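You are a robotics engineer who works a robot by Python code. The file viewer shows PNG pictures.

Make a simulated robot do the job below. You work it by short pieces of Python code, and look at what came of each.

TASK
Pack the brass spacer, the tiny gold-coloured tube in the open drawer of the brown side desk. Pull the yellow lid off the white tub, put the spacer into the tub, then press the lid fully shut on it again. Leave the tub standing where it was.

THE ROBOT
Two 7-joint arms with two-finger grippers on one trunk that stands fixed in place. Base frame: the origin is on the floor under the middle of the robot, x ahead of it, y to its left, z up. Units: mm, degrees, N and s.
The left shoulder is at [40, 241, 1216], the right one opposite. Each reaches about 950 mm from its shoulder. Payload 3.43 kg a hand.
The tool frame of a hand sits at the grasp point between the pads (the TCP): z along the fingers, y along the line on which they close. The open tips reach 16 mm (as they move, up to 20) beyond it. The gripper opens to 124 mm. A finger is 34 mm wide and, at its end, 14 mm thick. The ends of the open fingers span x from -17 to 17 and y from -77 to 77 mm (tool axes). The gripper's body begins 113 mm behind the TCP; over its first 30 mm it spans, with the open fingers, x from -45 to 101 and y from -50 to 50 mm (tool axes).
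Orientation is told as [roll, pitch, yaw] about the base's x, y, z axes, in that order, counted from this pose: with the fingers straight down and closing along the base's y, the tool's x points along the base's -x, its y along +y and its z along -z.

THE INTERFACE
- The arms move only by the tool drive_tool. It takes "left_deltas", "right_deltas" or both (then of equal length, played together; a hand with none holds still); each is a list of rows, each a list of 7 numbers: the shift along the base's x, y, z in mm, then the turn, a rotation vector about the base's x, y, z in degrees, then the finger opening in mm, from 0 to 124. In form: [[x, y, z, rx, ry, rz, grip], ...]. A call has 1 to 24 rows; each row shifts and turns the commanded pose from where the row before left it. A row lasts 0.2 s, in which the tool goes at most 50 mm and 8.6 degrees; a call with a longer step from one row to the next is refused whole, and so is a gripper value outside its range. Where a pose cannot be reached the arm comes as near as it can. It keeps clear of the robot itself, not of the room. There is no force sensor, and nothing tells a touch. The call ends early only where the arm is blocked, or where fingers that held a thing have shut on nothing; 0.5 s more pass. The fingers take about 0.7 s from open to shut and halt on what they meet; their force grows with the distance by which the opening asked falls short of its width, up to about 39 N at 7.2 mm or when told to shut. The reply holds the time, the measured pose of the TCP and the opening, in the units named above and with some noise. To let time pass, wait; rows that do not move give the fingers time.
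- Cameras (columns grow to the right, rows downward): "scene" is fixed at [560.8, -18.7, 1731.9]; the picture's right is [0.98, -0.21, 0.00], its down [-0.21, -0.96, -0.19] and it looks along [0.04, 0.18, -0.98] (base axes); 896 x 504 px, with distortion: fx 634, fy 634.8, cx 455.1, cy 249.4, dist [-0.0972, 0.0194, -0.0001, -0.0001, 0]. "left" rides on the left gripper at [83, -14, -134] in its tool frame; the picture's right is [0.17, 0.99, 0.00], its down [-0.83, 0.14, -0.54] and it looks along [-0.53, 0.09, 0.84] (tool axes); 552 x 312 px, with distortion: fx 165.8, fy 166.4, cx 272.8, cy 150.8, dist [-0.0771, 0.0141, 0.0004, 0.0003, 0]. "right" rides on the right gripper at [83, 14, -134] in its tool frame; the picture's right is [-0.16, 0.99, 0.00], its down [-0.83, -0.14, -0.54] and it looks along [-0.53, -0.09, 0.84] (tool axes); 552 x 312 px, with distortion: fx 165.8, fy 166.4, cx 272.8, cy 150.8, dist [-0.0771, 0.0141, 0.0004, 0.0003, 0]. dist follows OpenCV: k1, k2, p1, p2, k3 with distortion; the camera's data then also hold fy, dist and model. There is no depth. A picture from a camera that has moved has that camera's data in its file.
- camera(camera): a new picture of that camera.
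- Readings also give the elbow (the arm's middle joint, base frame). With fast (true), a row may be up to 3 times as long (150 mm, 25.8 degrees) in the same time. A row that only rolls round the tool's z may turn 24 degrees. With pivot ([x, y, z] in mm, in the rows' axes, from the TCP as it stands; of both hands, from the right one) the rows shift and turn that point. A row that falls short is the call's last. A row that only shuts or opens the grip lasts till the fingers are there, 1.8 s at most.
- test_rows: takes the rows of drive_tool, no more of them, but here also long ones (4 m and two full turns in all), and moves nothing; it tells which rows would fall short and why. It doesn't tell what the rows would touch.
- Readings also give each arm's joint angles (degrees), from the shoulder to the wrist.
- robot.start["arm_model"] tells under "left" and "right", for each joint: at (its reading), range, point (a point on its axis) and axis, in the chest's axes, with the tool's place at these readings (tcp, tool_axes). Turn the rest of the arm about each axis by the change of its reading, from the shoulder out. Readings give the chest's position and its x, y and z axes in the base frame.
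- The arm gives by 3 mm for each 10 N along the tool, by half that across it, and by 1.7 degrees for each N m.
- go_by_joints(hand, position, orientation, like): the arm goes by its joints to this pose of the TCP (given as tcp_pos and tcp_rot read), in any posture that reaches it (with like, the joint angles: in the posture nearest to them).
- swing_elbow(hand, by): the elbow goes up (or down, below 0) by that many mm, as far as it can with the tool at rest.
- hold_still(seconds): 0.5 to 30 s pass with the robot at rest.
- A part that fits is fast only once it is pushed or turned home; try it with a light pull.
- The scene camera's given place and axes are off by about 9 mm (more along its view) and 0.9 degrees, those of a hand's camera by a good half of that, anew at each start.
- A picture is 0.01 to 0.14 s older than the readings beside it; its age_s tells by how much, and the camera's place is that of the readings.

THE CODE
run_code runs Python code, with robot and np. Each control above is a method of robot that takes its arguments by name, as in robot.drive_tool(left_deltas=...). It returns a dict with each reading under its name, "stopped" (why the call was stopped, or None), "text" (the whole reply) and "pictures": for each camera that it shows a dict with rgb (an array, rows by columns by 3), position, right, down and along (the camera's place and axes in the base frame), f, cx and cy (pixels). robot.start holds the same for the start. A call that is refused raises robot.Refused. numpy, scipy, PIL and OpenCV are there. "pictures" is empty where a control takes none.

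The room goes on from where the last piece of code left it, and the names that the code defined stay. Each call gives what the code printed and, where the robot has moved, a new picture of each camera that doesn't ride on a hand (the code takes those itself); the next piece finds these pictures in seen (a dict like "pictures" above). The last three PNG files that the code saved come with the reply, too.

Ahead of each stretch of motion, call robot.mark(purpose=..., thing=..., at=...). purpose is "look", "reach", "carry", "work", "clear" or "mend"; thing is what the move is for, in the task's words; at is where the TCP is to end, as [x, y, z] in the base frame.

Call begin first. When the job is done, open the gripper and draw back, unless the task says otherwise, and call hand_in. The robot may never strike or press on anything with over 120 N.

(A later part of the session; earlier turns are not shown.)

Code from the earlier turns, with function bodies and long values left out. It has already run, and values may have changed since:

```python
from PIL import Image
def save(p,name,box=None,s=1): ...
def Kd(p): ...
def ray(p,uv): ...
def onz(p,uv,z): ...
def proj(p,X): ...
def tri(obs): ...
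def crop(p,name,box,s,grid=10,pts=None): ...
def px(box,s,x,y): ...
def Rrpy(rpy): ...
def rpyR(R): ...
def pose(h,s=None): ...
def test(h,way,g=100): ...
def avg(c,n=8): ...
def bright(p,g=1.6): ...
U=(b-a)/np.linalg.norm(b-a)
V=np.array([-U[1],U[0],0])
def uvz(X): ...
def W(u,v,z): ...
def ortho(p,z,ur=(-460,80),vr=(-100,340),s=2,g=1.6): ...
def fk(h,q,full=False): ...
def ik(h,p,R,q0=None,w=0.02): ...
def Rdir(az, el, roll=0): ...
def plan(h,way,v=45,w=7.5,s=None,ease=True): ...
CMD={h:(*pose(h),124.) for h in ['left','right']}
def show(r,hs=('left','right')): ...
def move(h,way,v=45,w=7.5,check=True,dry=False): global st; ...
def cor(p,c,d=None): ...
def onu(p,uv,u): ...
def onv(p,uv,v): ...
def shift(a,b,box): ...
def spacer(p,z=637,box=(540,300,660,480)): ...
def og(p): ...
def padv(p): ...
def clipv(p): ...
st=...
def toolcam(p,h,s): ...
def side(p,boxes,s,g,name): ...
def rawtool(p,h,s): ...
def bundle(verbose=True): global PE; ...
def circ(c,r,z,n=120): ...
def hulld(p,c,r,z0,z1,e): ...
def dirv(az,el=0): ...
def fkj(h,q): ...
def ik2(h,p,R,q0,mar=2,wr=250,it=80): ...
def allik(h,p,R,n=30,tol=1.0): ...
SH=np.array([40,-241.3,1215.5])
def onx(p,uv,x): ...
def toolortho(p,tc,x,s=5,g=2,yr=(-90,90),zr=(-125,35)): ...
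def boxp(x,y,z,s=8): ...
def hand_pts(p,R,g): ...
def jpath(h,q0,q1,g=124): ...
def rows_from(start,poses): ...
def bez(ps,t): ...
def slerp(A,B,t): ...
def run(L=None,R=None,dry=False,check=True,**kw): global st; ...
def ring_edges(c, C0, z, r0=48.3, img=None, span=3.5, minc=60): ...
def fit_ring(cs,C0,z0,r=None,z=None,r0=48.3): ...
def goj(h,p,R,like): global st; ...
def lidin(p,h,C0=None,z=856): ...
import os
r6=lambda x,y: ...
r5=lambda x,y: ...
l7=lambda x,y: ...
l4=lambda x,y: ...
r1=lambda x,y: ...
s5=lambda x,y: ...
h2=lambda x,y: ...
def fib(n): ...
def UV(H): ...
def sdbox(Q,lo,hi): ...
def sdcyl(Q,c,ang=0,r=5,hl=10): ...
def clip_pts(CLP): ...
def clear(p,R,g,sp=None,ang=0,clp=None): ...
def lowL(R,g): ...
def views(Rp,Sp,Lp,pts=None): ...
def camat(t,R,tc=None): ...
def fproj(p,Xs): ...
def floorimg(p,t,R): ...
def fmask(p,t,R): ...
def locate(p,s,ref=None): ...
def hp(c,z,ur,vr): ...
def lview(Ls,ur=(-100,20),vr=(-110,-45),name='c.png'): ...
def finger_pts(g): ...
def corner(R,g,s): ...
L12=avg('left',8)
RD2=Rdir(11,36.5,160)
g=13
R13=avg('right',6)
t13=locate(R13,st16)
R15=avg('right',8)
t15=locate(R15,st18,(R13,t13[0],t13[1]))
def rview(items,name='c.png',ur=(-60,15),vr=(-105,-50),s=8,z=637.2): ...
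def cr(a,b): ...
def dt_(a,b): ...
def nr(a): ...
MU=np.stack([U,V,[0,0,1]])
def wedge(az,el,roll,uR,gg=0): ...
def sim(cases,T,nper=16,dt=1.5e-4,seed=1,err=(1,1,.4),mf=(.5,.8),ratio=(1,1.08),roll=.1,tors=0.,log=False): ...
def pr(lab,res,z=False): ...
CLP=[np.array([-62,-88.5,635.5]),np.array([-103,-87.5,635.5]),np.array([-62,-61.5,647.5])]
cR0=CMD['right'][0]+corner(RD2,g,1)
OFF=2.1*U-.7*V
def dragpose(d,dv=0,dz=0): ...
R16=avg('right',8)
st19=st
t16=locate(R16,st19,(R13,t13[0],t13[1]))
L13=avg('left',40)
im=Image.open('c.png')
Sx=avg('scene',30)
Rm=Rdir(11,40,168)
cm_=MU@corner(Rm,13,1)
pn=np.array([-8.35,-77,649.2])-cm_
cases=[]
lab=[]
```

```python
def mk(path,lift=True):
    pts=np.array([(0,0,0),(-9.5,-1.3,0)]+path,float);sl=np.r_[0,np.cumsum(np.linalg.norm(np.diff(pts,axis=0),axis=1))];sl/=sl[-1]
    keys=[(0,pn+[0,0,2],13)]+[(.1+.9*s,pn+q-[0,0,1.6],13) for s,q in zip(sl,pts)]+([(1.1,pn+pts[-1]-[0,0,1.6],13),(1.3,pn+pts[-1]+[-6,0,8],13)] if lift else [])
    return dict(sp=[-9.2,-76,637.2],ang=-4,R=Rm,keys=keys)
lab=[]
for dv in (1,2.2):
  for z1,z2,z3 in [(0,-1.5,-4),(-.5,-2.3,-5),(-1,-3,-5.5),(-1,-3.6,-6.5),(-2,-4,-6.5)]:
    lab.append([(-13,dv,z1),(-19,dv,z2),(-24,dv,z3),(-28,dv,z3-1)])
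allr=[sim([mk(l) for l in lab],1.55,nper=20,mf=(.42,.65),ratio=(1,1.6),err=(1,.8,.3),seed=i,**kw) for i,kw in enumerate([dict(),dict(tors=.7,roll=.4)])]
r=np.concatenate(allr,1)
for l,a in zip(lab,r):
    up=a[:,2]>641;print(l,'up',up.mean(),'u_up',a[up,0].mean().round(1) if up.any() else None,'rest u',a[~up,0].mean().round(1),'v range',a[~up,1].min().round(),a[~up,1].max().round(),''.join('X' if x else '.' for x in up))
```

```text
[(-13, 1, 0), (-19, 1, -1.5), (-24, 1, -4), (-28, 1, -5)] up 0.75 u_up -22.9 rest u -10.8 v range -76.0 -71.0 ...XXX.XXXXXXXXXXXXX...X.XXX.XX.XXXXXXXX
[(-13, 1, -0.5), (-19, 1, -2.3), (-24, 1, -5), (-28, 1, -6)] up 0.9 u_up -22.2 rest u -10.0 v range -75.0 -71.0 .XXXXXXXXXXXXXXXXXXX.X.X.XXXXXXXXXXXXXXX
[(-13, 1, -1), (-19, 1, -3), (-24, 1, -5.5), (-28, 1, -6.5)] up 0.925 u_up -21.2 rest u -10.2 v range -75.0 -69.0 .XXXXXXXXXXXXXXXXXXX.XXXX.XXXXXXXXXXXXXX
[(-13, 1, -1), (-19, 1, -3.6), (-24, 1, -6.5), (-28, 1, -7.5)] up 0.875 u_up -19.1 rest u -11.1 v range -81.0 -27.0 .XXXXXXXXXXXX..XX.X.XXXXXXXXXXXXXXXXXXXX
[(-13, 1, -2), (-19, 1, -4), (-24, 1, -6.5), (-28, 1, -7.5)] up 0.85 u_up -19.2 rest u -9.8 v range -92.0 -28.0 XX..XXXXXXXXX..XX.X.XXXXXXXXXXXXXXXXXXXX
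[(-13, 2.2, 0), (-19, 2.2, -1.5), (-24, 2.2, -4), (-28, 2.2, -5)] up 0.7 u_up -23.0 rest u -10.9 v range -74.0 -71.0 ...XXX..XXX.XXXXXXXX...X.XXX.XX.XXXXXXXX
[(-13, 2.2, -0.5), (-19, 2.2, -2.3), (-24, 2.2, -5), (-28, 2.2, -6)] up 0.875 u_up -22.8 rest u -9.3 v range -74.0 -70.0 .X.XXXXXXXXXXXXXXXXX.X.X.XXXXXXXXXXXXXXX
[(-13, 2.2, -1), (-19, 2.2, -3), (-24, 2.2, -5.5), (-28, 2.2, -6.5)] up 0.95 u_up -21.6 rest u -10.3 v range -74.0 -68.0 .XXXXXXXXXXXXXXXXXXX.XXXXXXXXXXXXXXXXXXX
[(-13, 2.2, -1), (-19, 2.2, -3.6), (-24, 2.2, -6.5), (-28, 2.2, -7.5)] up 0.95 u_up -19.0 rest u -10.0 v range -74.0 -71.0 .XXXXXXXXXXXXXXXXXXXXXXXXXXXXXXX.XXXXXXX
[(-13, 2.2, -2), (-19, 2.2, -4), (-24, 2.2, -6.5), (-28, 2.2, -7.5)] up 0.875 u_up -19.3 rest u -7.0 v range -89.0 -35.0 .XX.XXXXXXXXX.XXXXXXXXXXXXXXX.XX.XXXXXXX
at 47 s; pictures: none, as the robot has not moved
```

```python
path=[(-13,2,-.8),(-19,2,-2.7),(-24,2,-5.3),(-28,2,-6.3)];cs=[];lab=[]
for az,el,roll in [(11,40,168),(11,43.5,177),(1,40,168),(-3,40,170),(1,46,170),(-3,42,176)]:
    Rm=Rdir(az,el,roll);pn=np.array([-8.35,-77,649.2])-MU@corner(Rm,13,1);cs.append(mk(path));o=[]
    for q in path[1:]:
        c=clear(W(*(pn+q-[0,0,1])),Rm,13);o.append((c['floorLR'][0],c['front'],c['clip'],c['wrist']))
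    lab.append((az,el,roll,o))
r=np.concatenate([sim(cs,1.55,nper=20,mf=(.42,.65),ratio=(1,1.6),err=(1,.8,.3),seed=i,**kw) for i,kw in enumerate([dict(),dict(tors=.7,roll=.4)])],1)
for l,a in zip(lab,r):
    up=a[:,2]>641;print(l,'up',up.mean(),a[up,:2].mean(0).round(1))
```

```text
(11, 40, 168, [(2.0, 16.7, 0.4, 691.0), (-0.6, 14.1, 0.6, 689.7), (-1.6, 13.2, 0.2, 688.0)]) up 0.925 [-22.  -74.2]
(11, 43.5, 177, [(5.3, 17.3, 4.9, 693.7), (2.7, 15.5, 1.8, 692.3), (1.7, 14.8, 0.5, 690.5)]) up 0.55 [-21.6 -74.5]
(1, 40, 168, [(2.0, 19.9, 3.0, 697.1), (-0.6, 18.3, 0.4, 695.9), (-1.6, 17.6, 0.6, 694.3)]) up 0.675 [-21.8 -74.4]
(-3, 40, 170, [(2.7, 20.9, 3.6, 701.1), (0.1, 19.2, 1.0, 700.0), (-0.9, 18.6, 0.5, 698.5)]) up 0.55 [-21.6 -74.6]
(1, 46, 170, [(3.0, 24.1, 5.8, 701.5), (0.4, 22.6, 1.4, 700.2), (-0.6, 22.1, 0.3, 698.5)]) up 0.45 [-22.1 -74.6]
(-3, 42, 176, [(4.9, 20.8, 7.3, 702.1), (2.3, 19.2, 2.4, 700.8), (1.3, 18.6, 0.8, 699.3)]) up 0.075 [-22.  -75.3]
at 47 s; pictures: none, as the robot has not moved
```

```python
cs=[];lab=[];c0_=np.array([-8.35,-77,647.6])
for az,el,roll in [(11,39.3,167),(14,37,166),(17,37,168)]:
  for z1,z2,z3 in [(-.8,-2.5,-4.6),(-1.3,-3.1,-5)]:
    Rm=Rdir(az,el,roll);k13=MU@corner(Rm,13,1);k0=MU@corner(Rm,0,1)
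    keys=[(0,c0_-k13+[0,0,3.6],13),(.1,c0_-k13,13),(.35,c0_-k13+[-9.5,-1.3,0],13),(.36,c0_-k13+[-9.5,-1.3,0],-10),(.5,c0_-k13+[-9.5,-1.3,0],-10)]
    keys+=[(t,c0_-k0+q,-10) for t,q in zip((.6,.75,.9,1.05,1.1,1.3),[(-15.5,2,z1),(-19,2,z2),(-24,2,z3),(-28,2,z3),(-28,2,z3),(-30,0,8)])]
    cs.append(dict(sp=[-9.2,-76,637.2],ang=-4,R=Rm,keys=keys));c=clear(W(*keys[-2][1]),Rm,0);lab.append((az,el,roll,z2,c['floorLR'][0],c['front'],c['clip']))
r=np.concatenate([sim(cs,1.55,nper=20,mf=(.42,.7),ratio=(1,1.6),err=(1,.8,.3),seed=i,**kw) for i,kw in enumerate([dict(),dict(tors=.7,roll=.4)])],1)
for l,a in zip(lab,r):
    up=a[:,2]>641;print(l,'up',up.mean(),a[up,:2].mean(0).round(1),a[~up][:,[0,1,3]].round().tolist())
```

```text
(11, 39.3, 167, -2.5, 1.4, 11.2, 0.5) up 0.9 [-22.9 -74.3] [[-11.0, -72.0, 7.0], [-7.0, -73.0, 12.0], [-10.0, -69.0, 19.0], [-8.0, -70.0, 14.0]]
(11, 39.3, 167, -3.1, 1.0, 10.8, 0.4) up 0.925 [-22.3 -74.4] [[-11.0, -72.0, 7.0], [-5.0, -16.0, 1.0], [-10.0, -67.0, 25.0]]
(14, 37, 166, -2.5, 1.1, 5.1, 0.2) up 0.875 [-23.  -74.3] [[-11.0, -74.0, 9.0], [-6.0, -73.0, 12.0], [-10.0, -68.0, 20.0], [-8.0, -70.0, 16.0], [-10.0, -71.0, 12.0]]
(14, 37, 166, -3.1, 0.7, 4.7, 0.4) up 0.95 [-21.7 -74.3] [[-11.0, -74.0, 8.0], [-10.0, -66.0, 27.0]]
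(17, 37, 168, -2.5, 1.5, 6.2, 0.8) up 0.875 [-22.9 -74.3] [[-11.0, -73.0, 4.0], [-6.0, -73.0, 12.0], [-11.0, -68.0, 21.0], [-8.0, -70.0, 17.0], [-10.0, -71.0, 13.0]]
(17, 37, 168, -3.1, 1.1, 5.8, 0.9) up 0.925 [-22.2 -74.3] [[-11.0, -73.0, 4.0], [-5.0, -16.0, 1.0], [-10.0, -66.0, 28.0]]
at 47 s; pictures: none, as the robot has not moved
```

```python
pA,RA,_=CMD['right']
run(R=[(pA-[0,0,1.0],RA,0),(pA-[0,0,1.0],RA,0)],check=False)
R17=avg('right',8);st20=st;t17=locate(R17,st20,(R13,t13[0],t13[1]));print('corner',uvz(t17[0]+corner(t17[1],0,1)),'tcp moved',uvz(t17[0])-uvz(t16[0]))
L14=avg('left',24);views(R17,avg('scene',12),L14);lview([L13,L14],ur=(-60,30),vr=(-100,-50))
im=Image.open('c.png');im.resize((im.width*2,im.height*2),Image.BICUBIC).save('c.png')
```

```text
stopped: None t 48.0
right [777.2, -89.6, 660.6] uvz [-35.31 -70.13 660.6 ] [15.4, 48.9, -148.9] grip 0.1 q [50.2, 3.8, -73.9, 29.4, 16.3, -20.7, -131.2] elbow [326.4, -236.5, 985.3] err [-1.62  0.03  1.55]
corner [-24.87 -75.16 646.55] tcp moved [-1.37 -0.13 -0.69]
at 48 s; pictures: scene, a.png, b.png, c.png
```

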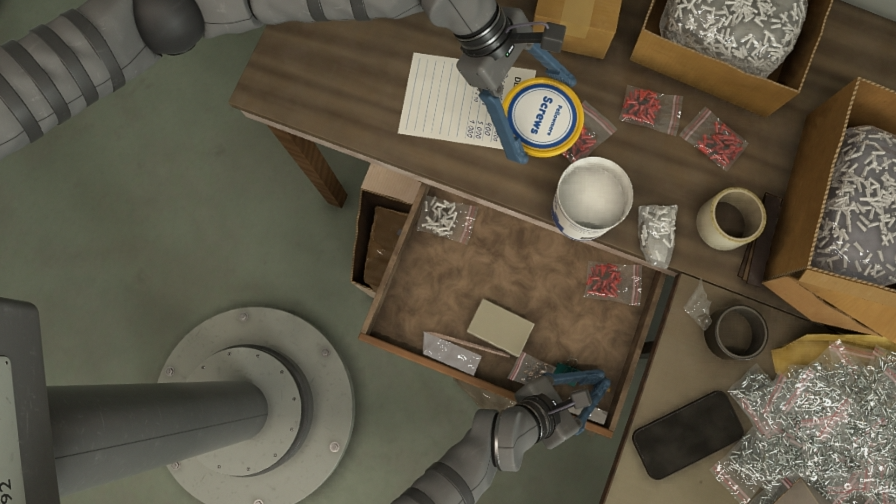

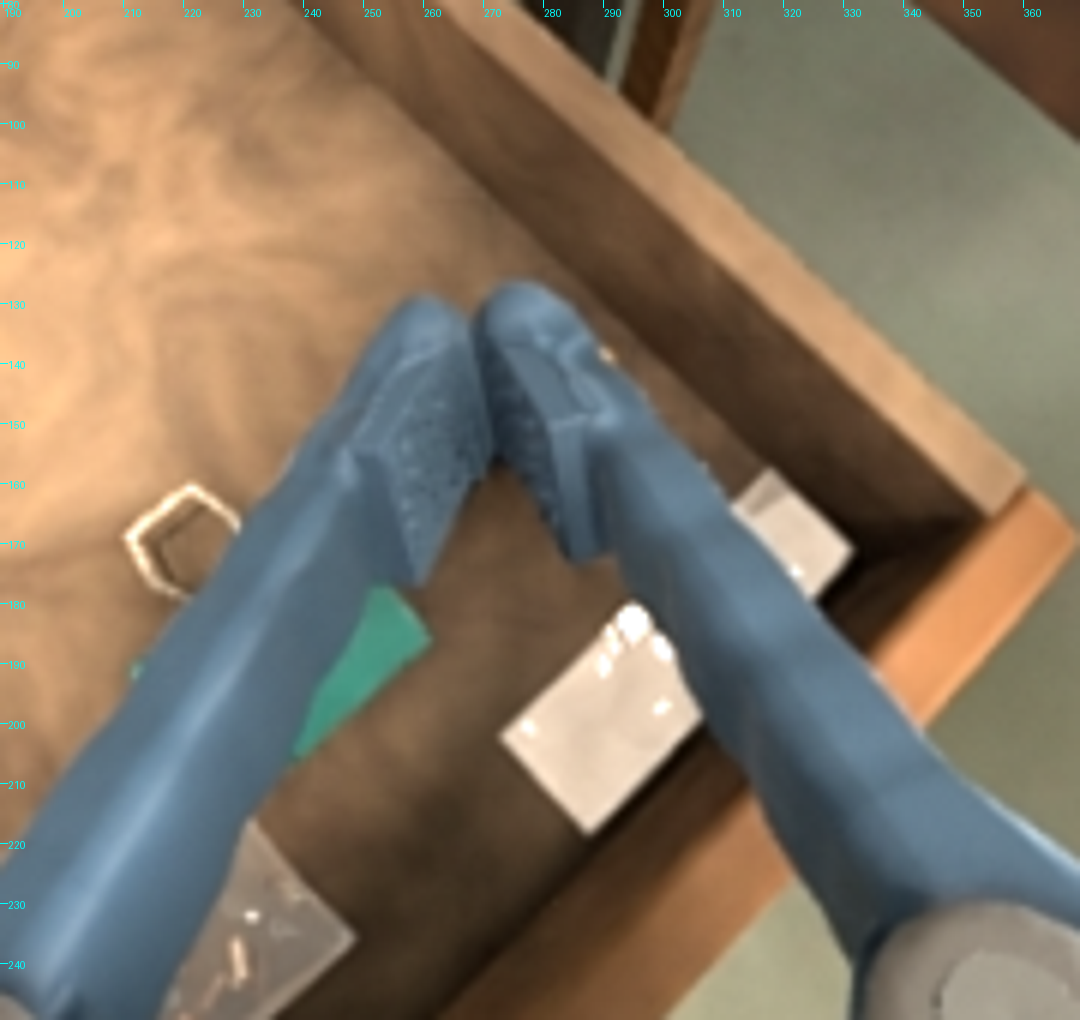

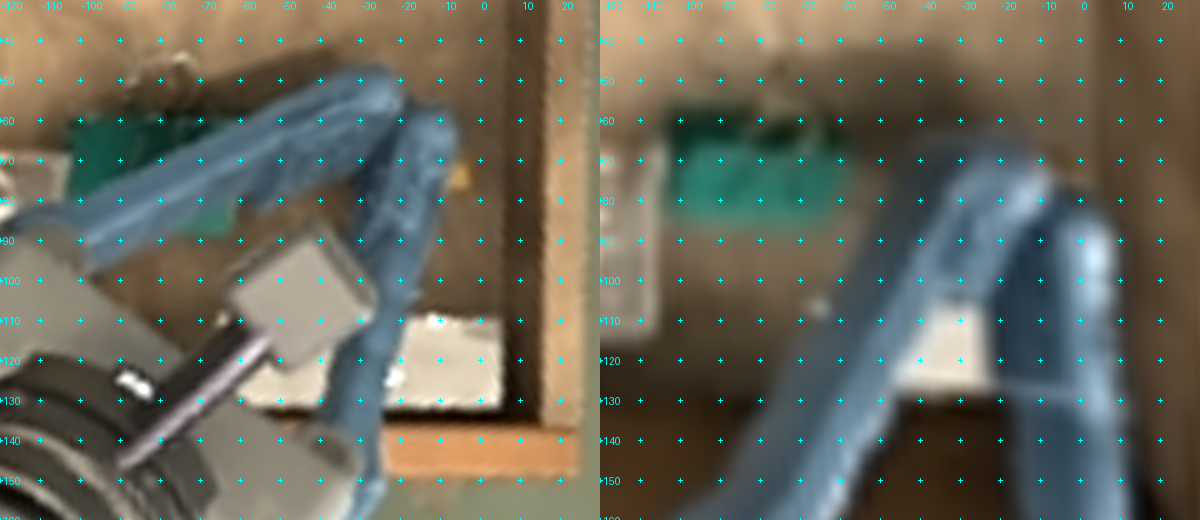

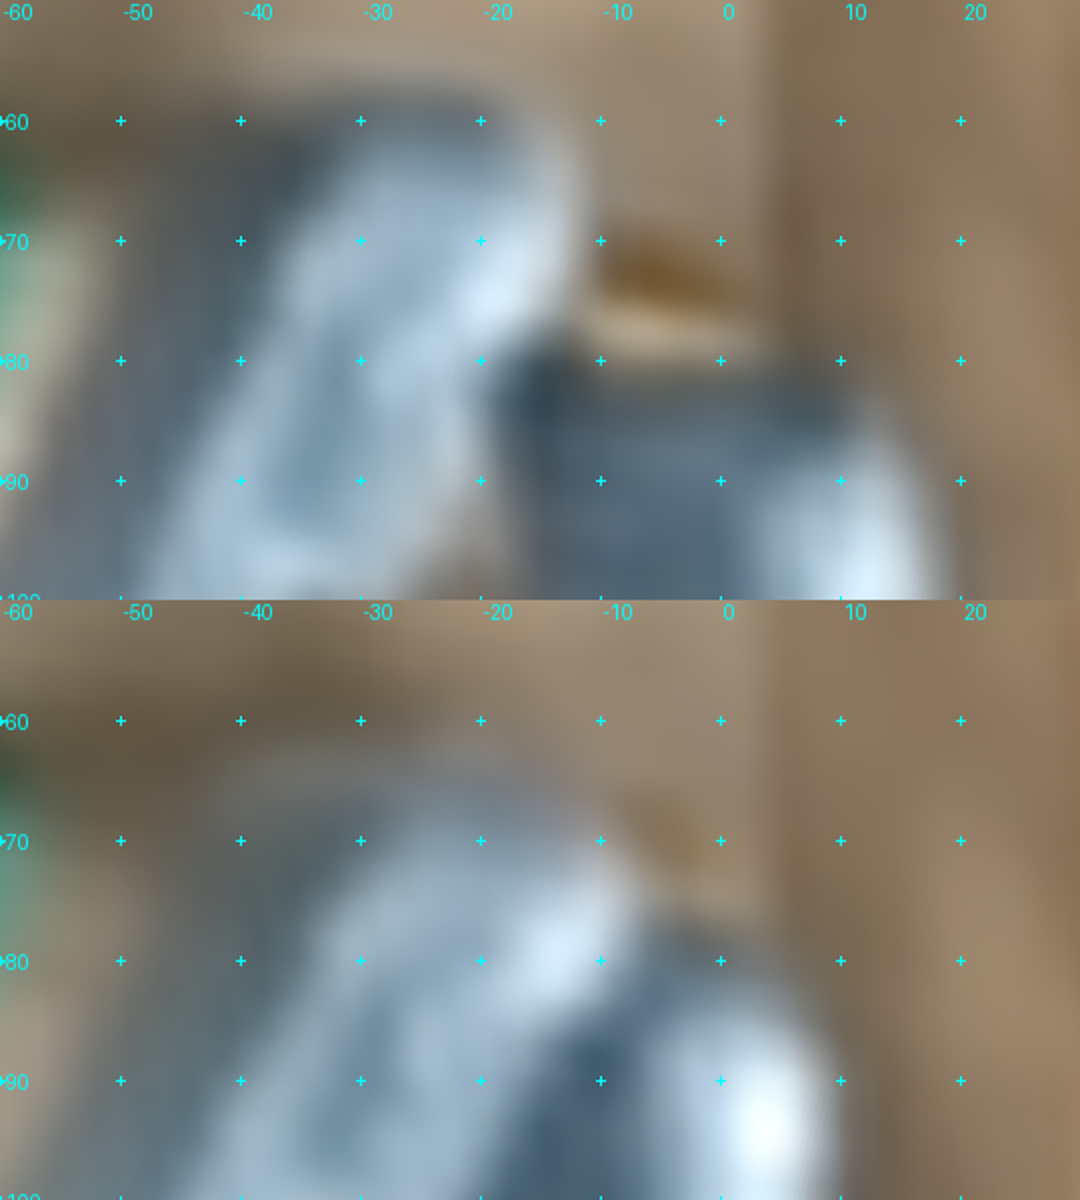

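```python
pB=CMD['right'][0].copy()
run(R=[(pB-du*U+[0,0,dz]+.3*V,RA,0) for du,dz in [(2,-.9),(4,-1.7),(6.5,-2.7),(9,-3.5),(12,-3.5)]])
R18=avg('right',8);st21=st;t18=locate(R18,st21,(R13,t13[0],t13[1]));print('corner',uvz(t18[0]+corner(t18[1],0,1)),'tcp moved',uvz(t18[0])-uvz(t17[0]))
L15=avg('left',24);S15=avg('scene',12);views(R18,S15,L15);lview([L14,L15],ur=(-60,30),vr=(-100,-50))
im=Image.open('c.png');im.resize((im.width*2,im.height*2),Image.BICUBIC).save('c.png')
```

```text
stopped: None t 49.4
right [769.5, -82.5, 656.0] uvz [-45.64 -68.36 656.  ] [15.4, 48.9, -148.9] grip 0.1 q [48.6, 4.7, -72.5, 32.9, 13.0, -23.2, -128.3] elbow [322.6, -243.8, 982.2] err [0.58 0.34 0.45]
corner [-35.7  -74.79 642.13] tcp moved [-10.83   0.36  -4.41]
at 49 s; pictures: scene, a.png, b.png, c.png
```

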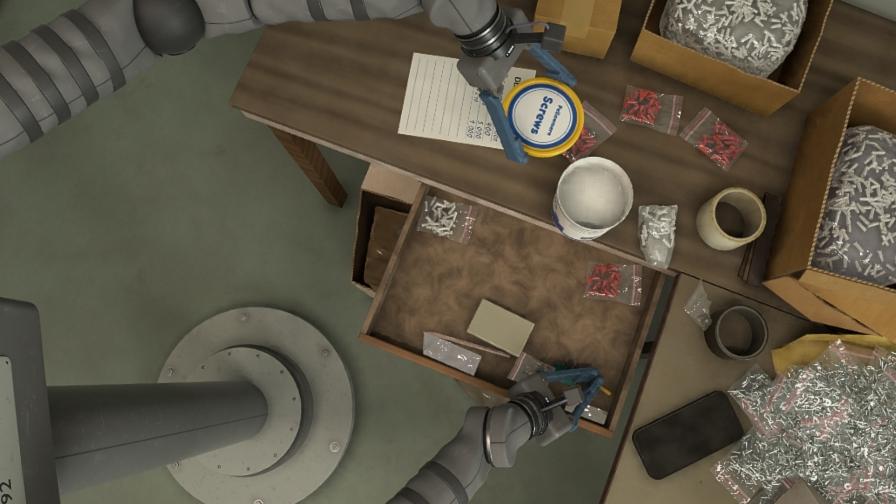

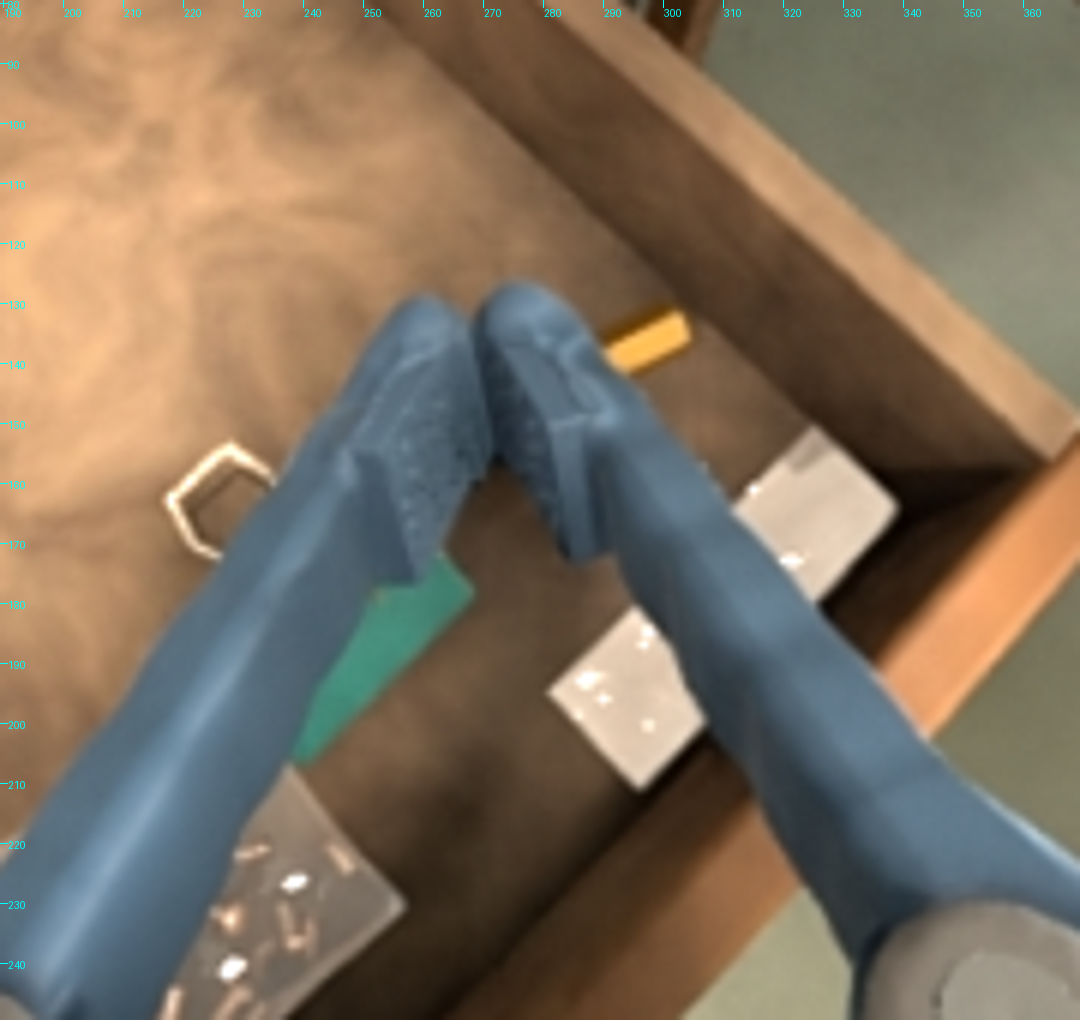

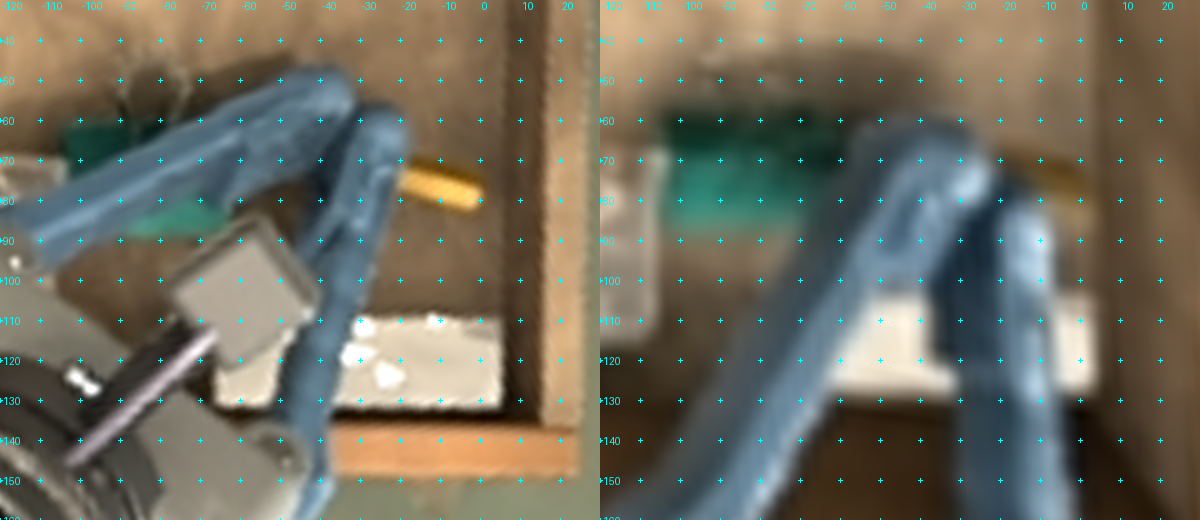

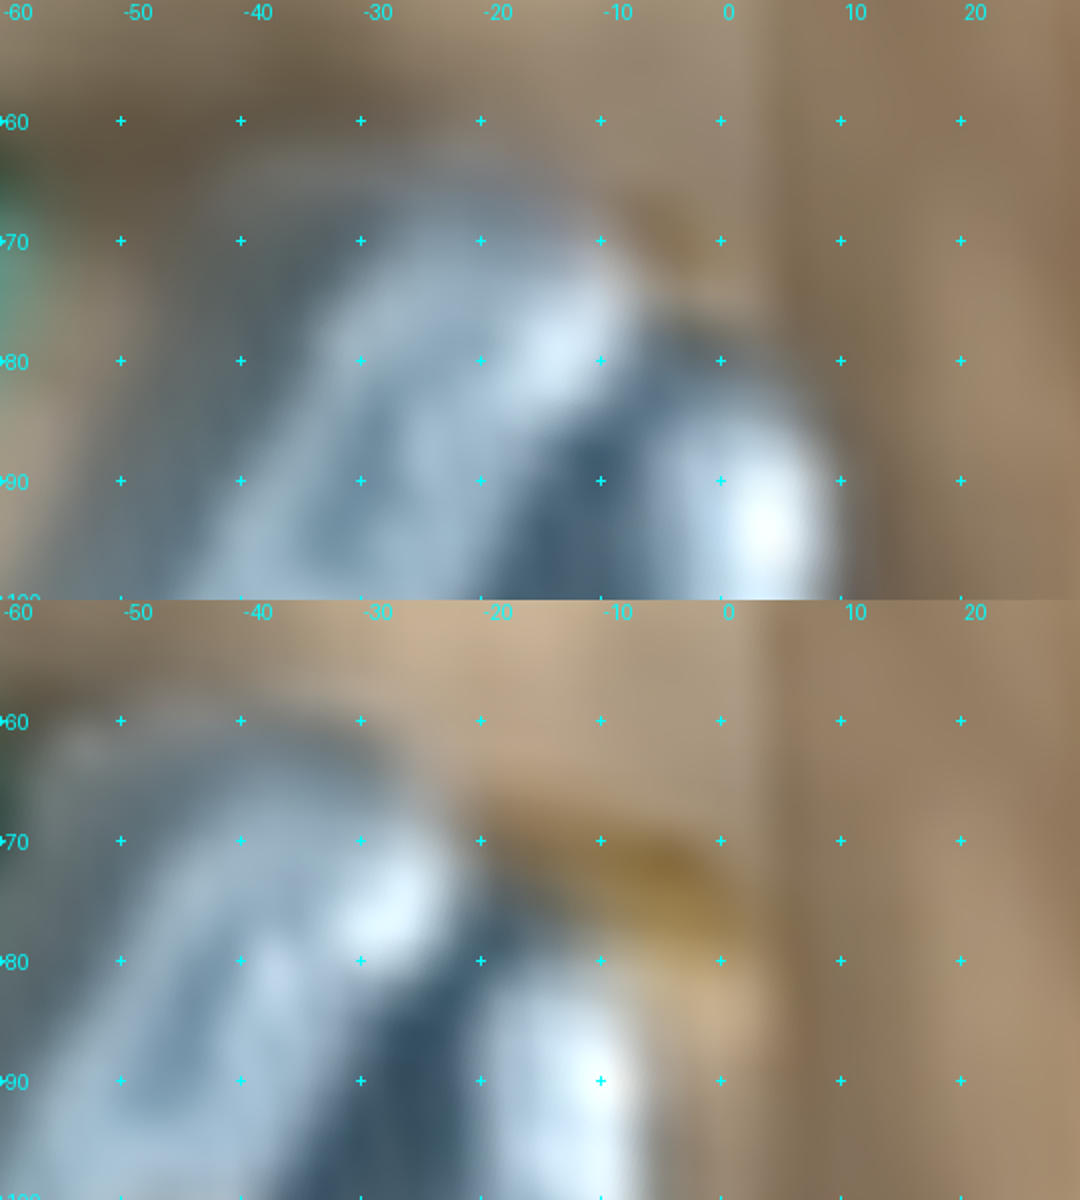

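```python
ortho(cor(S15,'scene'),638.2,ur=(-35,15),vr=(-100,-55),s=12,g=1.6).save('a.png');rview([(R18,t18)],ur=(-35,15),vr=(-100,-55),s=12,z=638.2)
Image.fromarray(np.hstack([np.array(Image.open('a.png')),np.array(Image.open('c.png'))])).save('c.png');os.remove('a.png')
SP=np.array([-11,-75.8,637.2]);ANG=-16
def frame(ang): return np.array([np.cos(np.radians(ang)),np.sin(np.radians(ang)),0]),np.array([-np.sin(np.radians(ang)),np.cos(np.radians(ang)),0])
def rollpath(d,f0,f1,drag,n=6,pre=1.5):
    ax,la=frame(ANG);fs=np.radians(np.linspace(f0,f1,n))
    return [SP+ax*(d-10-drag*i/(n-1))+la*(12*np.sin(f)+12*(f-fs[0]))+[0,0,12*np.cos(f)-pre] for i,f in enumerate(fs)]
Rm=Rdir(11,37,165);k0=MU@corner(Rm,0,1);k13=MU@corner(Rm,13,1);cs=[];lab=[]
for d,f0,f1,drag in [(7,35,-25,0),(7,35,-15,5),(7,35,-25,5),(7,35,-20,10),(7,35,-20,15),(9,25,-30,10),(5,35,-25,8),(5,35,-25,13),(4,35,-25,0)]:
    pts=rollpath(d,f0,f1,drag);keys=[(0,pts[0]-k13+[0,0,5],13)]+[(.15+.15*i,q-k13,13) for i,q in enumerate(pts)]+[(1.0,pts[-1]-k13,13),(1.2,pts[-1]-k13+[0,0,12],13)]
    cs.append(dict(sp=SP,ang=ANG,R=Rm,keys=keys));lab.append((d,f0,f1,drag))
for i,kw in enumerate([dict(),dict(tors=.7,roll=.4)]):
    pr(lab,sim(cs,1.5,nper=8,mf=(.42,.7),ratio=(1,1.6),err=(1,.8,.3),seed=i,**kw))
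```

```text
(7, 35, -25, 0) (-14,-87,-16) (-14,-87,-16) (-14,-87,-16) (-14,-87,-16) (-14,-87,-16) (-14,-87,-16) (-14,-87,-16) (-14,-87,-16)
(7, 35, -15, 5) (-16,-88,-37) (-14,-87,-25) (-17,-89,-43) (-17,-88,-45) (-17,-88,-45) (-18,-89,-48) (-18,-88,-46) (-17,-89,-44)
(7, 35, -25, 5) (-16,-89,-33) (-14,-88,-19) (-17,-90,-39) (-18,-89,-40) (-18,-89,-40) (-18,-89,-43) (-18,-89,-42) (-18,-90,-45)
(7, 35, -20, 10) (-19,-90,-48) (-18,-90,-44) (-20,-90,-52) (-20,-90,-55) (-20,-90,-63) (-21,-90,-63) (-22,-90,-66) (-18,-89,-45)
(7, 35, -20, 15) (-20,-92,-45) (-18,-91,-41) (-22,-90,-52) (-24,-89,-47) (-23,-91,-73) (-24,-91,-80) (-23,-91,-75) (-17,-89,-31)
(9, 25, -30, 10) (-17,-89,-43) (-16,-89,-40) (-17,-89,-50) (-17,-89,-50) (-18,-89,-51) (-19,-90,-58) (-19,-89,-55) (-20,-90,-64)
(5, 35, -25, 8) (-20,-92,-56) (-19,-91,-53) (-21,-91,-60) (-21,-91,-57) (-21,-90,-57) (-22,-92,-64) (-21,-90,-57) (-18,-90,-54)
(5, 35, -25, 13) (-21,-91,-57) (-21,-92,-57) (-25,-94,-80) (-25,-92,-73) (-25,-92,-77) (-25,-92,-75) (-25,-92,-81) (-14,-86,-10)
(4, 35, -25, 0) (-14,-87,-16) (-14,-87,-16) (-14,-87,-16) (-14,-87,-16) (-14,-87,-16) (-14,-88,-16) (-14,-87,-16) (-14,-88,-16)
(7, 35, -25, 0) (-14,-88,-16) (-15,-88,-16) (-15,-88,-16) (-14,-88,-16) (-15,-88,-16) (-14,-88,-16) (-15,-88,-16) (-14,-88,-16)
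(7, 35, -15, 5) (-15,-86,-19) (-16,-87,-24) (-16,-87,-17) (-16,-87,-29) (-16,-87,-25) (-16,-87,-28) (-16,-87,-26) (-17,-87,-31)
(7, 35, -25, 5) (-15,-87,-18) (-16,-88,-23) (-16,-88,-18) (-16,-89,-29) (-16,-88,-25) (-16,-88,-28) (-16,-88,-26) (-17,-89,-32)
(7, 35, -20, 10) (-17,-88,-32) (-19,-90,-42) (-23,-90,-17) (-19,-89,-46) (-19,-89,-42) (-19,-89,-43) (-19,-89,-44) (-20,-89,-52)
(7, 35, -20, 15) (-21,-90,-50) (-23,-92,-63) (-27,-91,-16) (-22,-90,-60) (-22,-91,-60) (-22,-89,-56) (-23,-91,-65) (-25,-90,-69)
(9, 25, -30, 10) (-14,-85,-19) (-15,-86,-24) (-17,-86,-17) (-16,-87,-30) (-16,-87,-28) (-16,-87,-30) (-16,-87,-29) (-18,-88,-38)
(5, 35, -25, 8) (-17,-89,-35) (-20,-90,-45) (-20,-90,-19) (-20,-90,-47) (-20,-90,-45) (-20,-90,-46) (-20,-90,-45) (-20,-90,-48)
(5, 35, -25, 13) (-21,-91,-51) (-23,-92,-63) (-26,-91,-17) (-23,-90,-61) (-23,-92,-64) (-22,-90,-57) (-24,-91,-66) (-25,-91,-69)
(4, 35, -25, 0) (-15,-88,-17) (-15,-88,-17) (-15,-88,-17) (-15,-88,-17) (-15,-88,-16) (-15,-88,-16) (-15,-88,-16) (-15,-88,-17)
at 49 s; pictures: c.png
```

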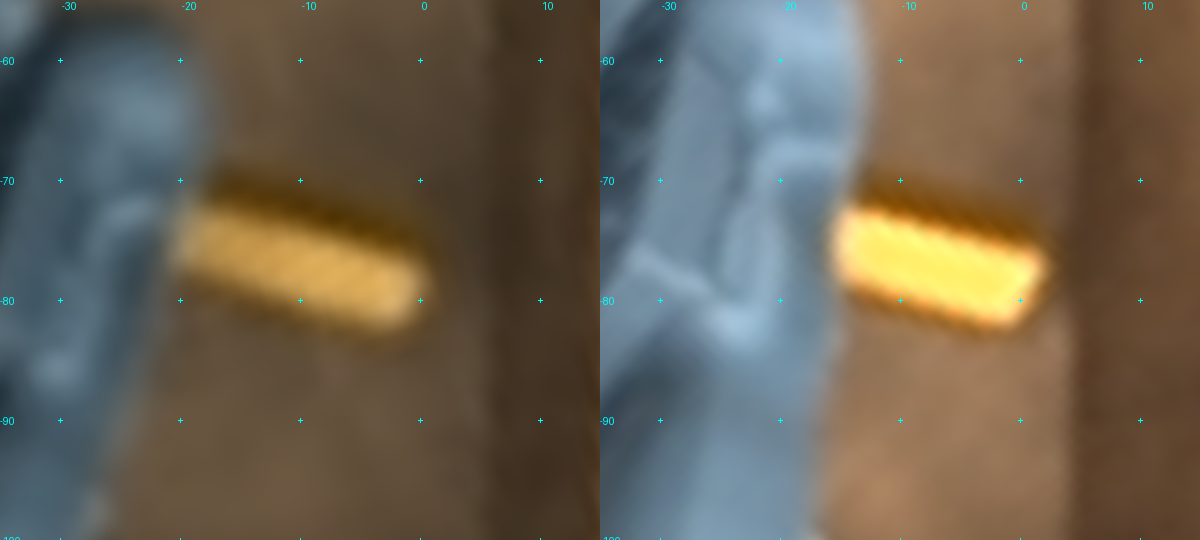

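```python
Rm=Rdir(11,40,166);k0=MU@corner(Rm,0,1);cs=[];lab=[]
for d,f0,f1,drag in [(7,30,-20,12),(7,30,-10,12),(7,30,-10,15),(7,30,-15,16),(6,30,0,12),(6,30,-10,12),(6,30,-15,14),(5,30,-10,11),(5,30,-5,13),(5,30,-15,14)]:
    pts=rollpath(d,f0,f1,drag,pre=1.8);keys=[(0,pts[0]-k0+[0,0,5],0)]+[(.15+.15*i,q-k0,0) for i,q in enumerate(pts)]+[(1.0,pts[-1]-k0,0),(1.2,pts[-1]-k0+[0,0,12],0)]
    cs.append(dict(sp=SP,ang=ANG,R=Rm,keys=keys));lab.append((d,f0,f1,drag))
for i,kw in enumerate([dict(),dict(tors=.7,roll=.4)]):
    pr(lab,sim(cs,1.5,nper=8,mf=(.42,.7),ratio=(1,1.6),err=(1,.8,.3),seed=i,**kw))
pts=rollpath(6,30,-12,13,pre=1.8)
for i,q in enumerate(pts):
    R=Rdir(11.5,36+1.4*i,166);p=W(*q)-corner(R,0,1);c=clear(p+[0,0,1.5],R,0);print(q,{k:c[k] for k in ['floorLR','front','side','clip']},np.linalg.norm(p-OFF-245*R[:,2]-SH))
```

```text
(7, 30, -20, 12) (-19,-89,-51) (-18,-89,-47) (-20,-89,-58) (-20,-89,-62) (-20,-89,-64) (-21,-89,-69) (-21,-89,-68) (-21,-89,-68)
(7, 30, -10, 12) (-17,-87,-38) (-17,-86,-35) (-18,-87,-45) (-19,-86,-46) (-19,-86,-53) (-19,-87,-55) (-19,-87,-56) (-19,-87,-54)
(7, 30, -10, 15) (-18,-88,-40) (-17,-88,-35) (-19,-88,-48) (-21,-86,-41) (-20,-87,-58) (-21,-88,-61) (-20,-87,-61) (-21,-87,-59)
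(7, 30, -15, 16) (-20,-90,-47) (-18,-89,-44) (-21,-91,-59) (-22,-88,-51) (-22,-89,-67) (-24,-90,-83) (-22,-89,-70) (-23,-89,-70)
(6, 30, 0, 12) (-16,-84,-26) (-15,-84,-23) (-16,-85,-34) (-20,-83,-29) (-18,-84,-43) (-18,-84,-44) (-18,-84,-46) (-17,-84,-41)
(6, 30, -10, 12) (-17,-87,-41) (-17,-86,-37) (-19,-86,-48) (-19,-86,-52) (-19,-86,-57) (-20,-87,-59) (-20,-87,-60) (-19,-87,-57)
(6, 30, -15, 14) (-19,-89,-51) (-19,-88,-45) (-21,-88,-58) (-21,-88,-61) (-21,-88,-67) (-22,-88,-71) (-22,-88,-70) (-22,-88,-69)
(5, 30, -10, 11) (-18,-87,-44) (-18,-86,-40) (-19,-86,-51) (-19,-86,-56) (-19,-86,-58) (-19,-86,-55) (-20,-86,-59) (-18,-86,-50)
(5, 30, -5, 13) (-18,-87,-38) (-16,-86,-33) (-18,-87,-46) (-18,-87,-51) (-19,-86,-55) (-19,-86,-53) (-20,-86,-57) (-19,-86,-48)
(5, 30, -15, 14) (-20,-89,-51) (-19,-89,-49) (-22,-90,-63) (-23,-89,-76) (-22,-88,-70) (-23,-89,-69) (-22,-88,-72) (-23,-89,-69)
(7, 30, -20, 12) (-18,-87,-35) (-19,-89,-45) (-23,-88,-17) (-20,-88,-49) (-19,-89,-46) (-19,-88,-46) (-20,-89,-48) (-21,-88,-55)
(7, 30, -10, 12) (-17,-86,-35) (-19,-87,-45) (-27,-88,-16) (-19,-87,-48) (-18,-87,-44) (-18,-86,-44) (-19,-87,-46) (-20,-87,-53)
(7, 30, -10, 15) (-19,-88,-46) (-21,-89,-58) (-30,-88,-16) (-21,-88,-59) (-21,-88,-56) (-20,-88,-55) (-21,-88,-59) (-22,-87,-64)
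(7, 30, -15, 16) (-19,-89,-49) (-22,-90,-63) (-31,-89,-16) (-22,-88,-58) (-22,-89,-61) (-21,-88,-55) (-23,-89,-64) (-24,-89,-69)
(6, 30, 0, 12) (-17,-85,-38) (-19,-86,-48) (-23,-85,-16) (-19,-85,-49) (-18,-85,-46) (-18,-85,-45) (-19,-85,-48) (-20,-85,-53)
(6, 30, -10, 12) (-18,-87,-40) (-20,-87,-51) (-27,-88,-16) (-20,-87,-53) (-19,-87,-50) (-19,-87,-49) (-20,-87,-52) (-21,-87,-58)
(6, 30, -15, 14) (-19,-88,-47) (-21,-89,-58) (-29,-90,-16) (-22,-88,-59) (-21,-89,-58) (-21,-88,-56) (-22,-88,-61) (-23,-88,-66)
(5, 30, -10, 11) (-18,-86,-42) (-20,-87,-53) (-25,-87,-16) (-20,-87,-54) (-20,-87,-52) (-19,-87,-50) (-20,-87,-54) (-21,-87,-58)
(5, 30, -5, 13) (-18,-87,-48) (-21,-87,-60) (-27,-86,-16) (-21,-87,-61) (-20,-87,-58) (-20,-86,-56) (-21,-87,-61) (-22,-87,-64)
(5, 30, -15, 14) (-20,-88,-52) (-22,-89,-64) (-29,-90,-16) (-22,-88,-61) (-23,-89,-64) (-21,-88,-58) (-23,-88,-67) (-24,-89,-72)
[-13.19 -68.93 645.79] {'floorLR': [5.4, 8.1], 'front': 8.8, 'side': 8.4, 'clip': 12.7} 701.9040242764705
[-16.61 -71.43 646.56] {'floorLR': [6.2, 8.9], 'front': 11.8, 'side': 11.5, 'clip': 12.7} 698.3411592540285
[-20.06 -74.01 647.08] {'floorLR': [6.8, 9.4], 'front': 14.8, 'side': 14.7, 'clip': 12.3} 695.0295507175497
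[-23.52 -76.66 647.36] {'floorLR': [7.1, 9.7], 'front': 17.8, 'side': 17.9, 'clip': 11.6} 691.9967366123587
[-26.99 -79.32 647.38] {'floorLR': [7.1, 9.7], 'front': 17.1, 'side': 21.1, 'clip': 10.6} 689.2683173730026
[-30.45 -81.97 647.14] {'floorLR': [7.0, 9.5], 'front': 16.1, 'side': 24.3, 'clip': 9.4} 686.8674303321377
at 49 s; pictures: none, as the robot has not moved
```

```python
OFF=2.1*U-.9*V
pts=rollpath(6,22,-18,13.5,pre=1.8);pts[0][2]+=.4
def at(q,R,g=0): return (W(*q)-corner(R,g,1)-OFF,R,g)
Rs=Rdir(12.3,35,166)
RB=[at([-33,-74.5,650],slerp(RA,Rs,.3)),at([-24,-72.5,654],slerp(RA,Rs,.6)),at(pts[0]+[-2,-.5,6.5],Rs),at(pts[0]+[0,0,3],Rs),at(pts[0],Rs)]
RB2=[at(q,Rdir(12.3,35+1.3*i,166)) for i,q in enumerate(pts)][1:]
print([round(np.linalg.norm(p-245*R[:,2]-SH),1) for p,R,_ in RB+RB2])
robot.mark(purpose='mend',thing='brass spacer',at=RB2[-1][0].tolist())
run(R=RB)
R19=avg('right',6);t19=locate(R19,st,(R13,t13[0],t13[1]));print('corner',uvz(t19[0]+corner(t19[1],0,1))+[0,0,1.7],'aim',pts[0])
run(R=RB2)
R20=avg('right',8);st22=st;t20=locate(R20,st22,(R13,t13[0],t13[1]));print('corner',uvz(t20[0]+corner(t20[1],0,1))+[0,0,1.7],'aim',pts[-1])
L16=avg('left',16);S16=avg('scene',12);views(R20,S16,L16);lview([L16],ur=(-70,20),vr=(-115,-55))
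```

```text
[np.float64(685.5), np.float64(689.0), np.float64(694.9), np.float64(698.4), np.float64(700.1), np.float64(696.8), np.float64(693.5), np.float64(690.5), np.float64(687.7), np.float64(685.2)]
stopped: None t 50.9
right [789.7, -90.5, 661.2] uvz [-24.34 -64.08 661.2 ] [19.4, 52.6, -143.8] grip 0.1 q [49.9, -0.3, -69.4, 19.2, -2.7, -9.8, -124.9] elbow [327.7, -211.0, 988.7] err [0.78 0.91 2.26]
corner [-14.18 -69.06 649.18] aim [-13.61 -70.38 646.93]
stopped: None t 52.3
right [769.5, -92.3, 659.1] uvz [-40.3  -76.59 659.1 ] [15.4, 46.7, -147.1] grip 0.1 q [51.1, 7.1, -78.9, 35.3, 23.8, -24.2, -132.9] elbow [330.6, -254.2, 988.9] err [ 0.6  -0.49 -0.01]
corner [-31.58 -82.67 647.24] aim [-31.15 -82.59 646.81]
at 52 s; pictures: scene, a.png, b.png, c.png
```

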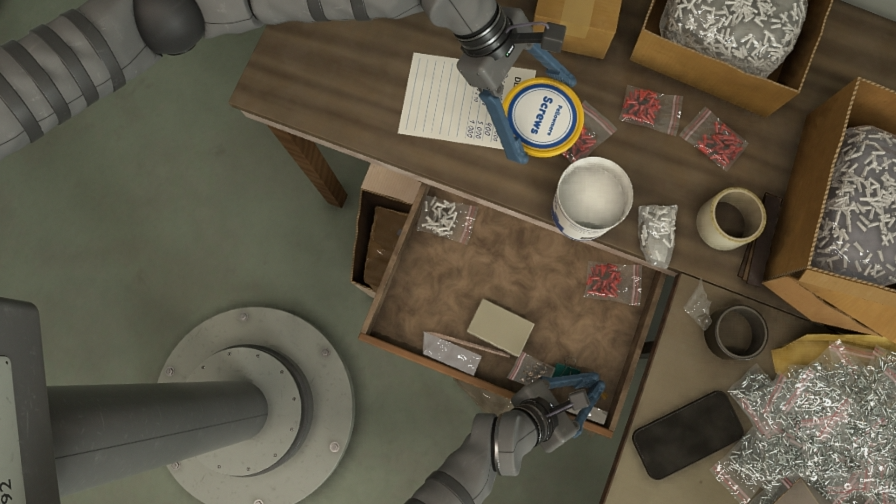

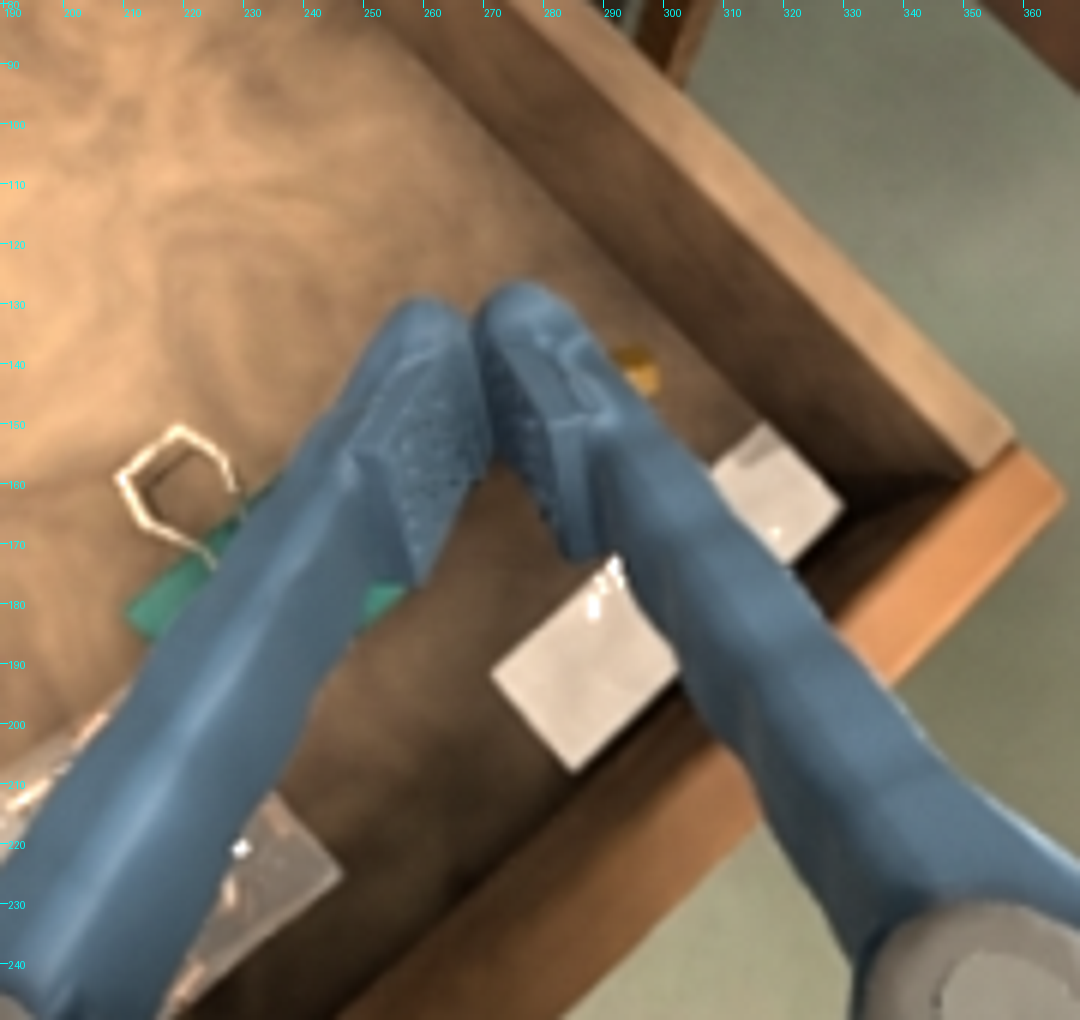

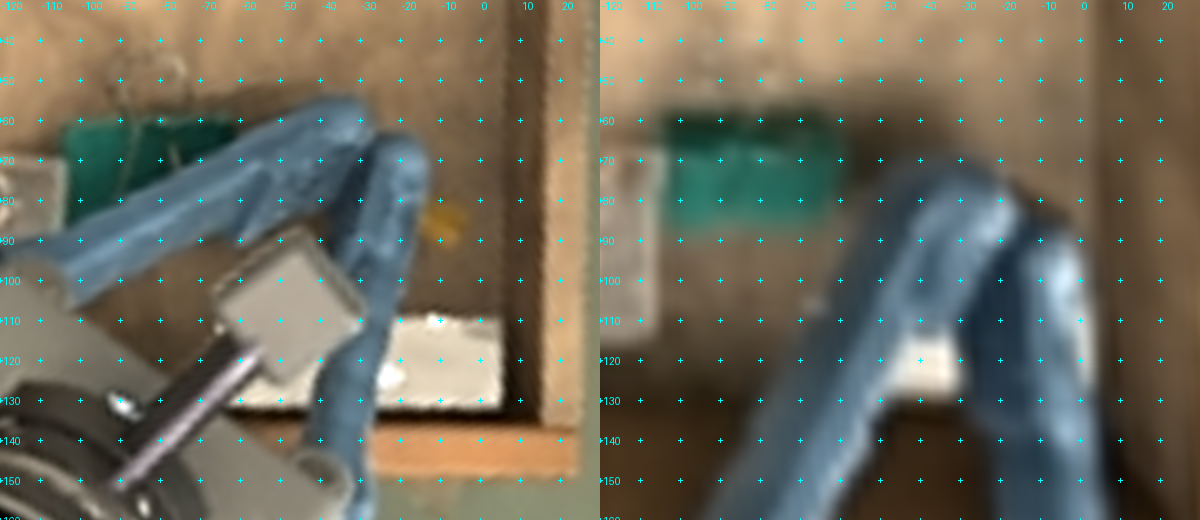

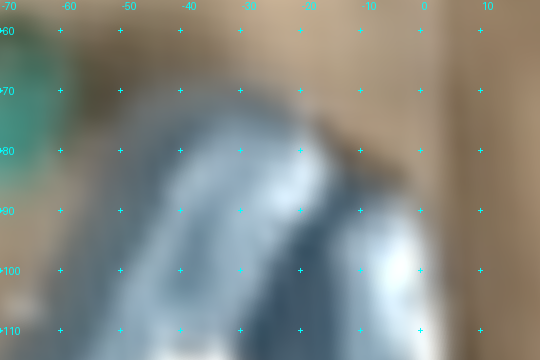

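```python
import inspect
Ra=avg('right',12);Sa=avg('scene',12);La=avg('left',12)
views(Ra,Sa,La)
print(SP,CLP,OFF, uvz(CMD['right'][0]))
```

```text
[-11.  -75.8 637.2] [array([-62. , -88.5, 635.5]), array([-103. ,  -87.5,  635.5]), array([-62. , -61.5, 647.5])] [ 1.27 -1.9   0.  ] [-41.07 -76.5  659.11]
at 52 s; pictures: a.png, b.png, c.png
```

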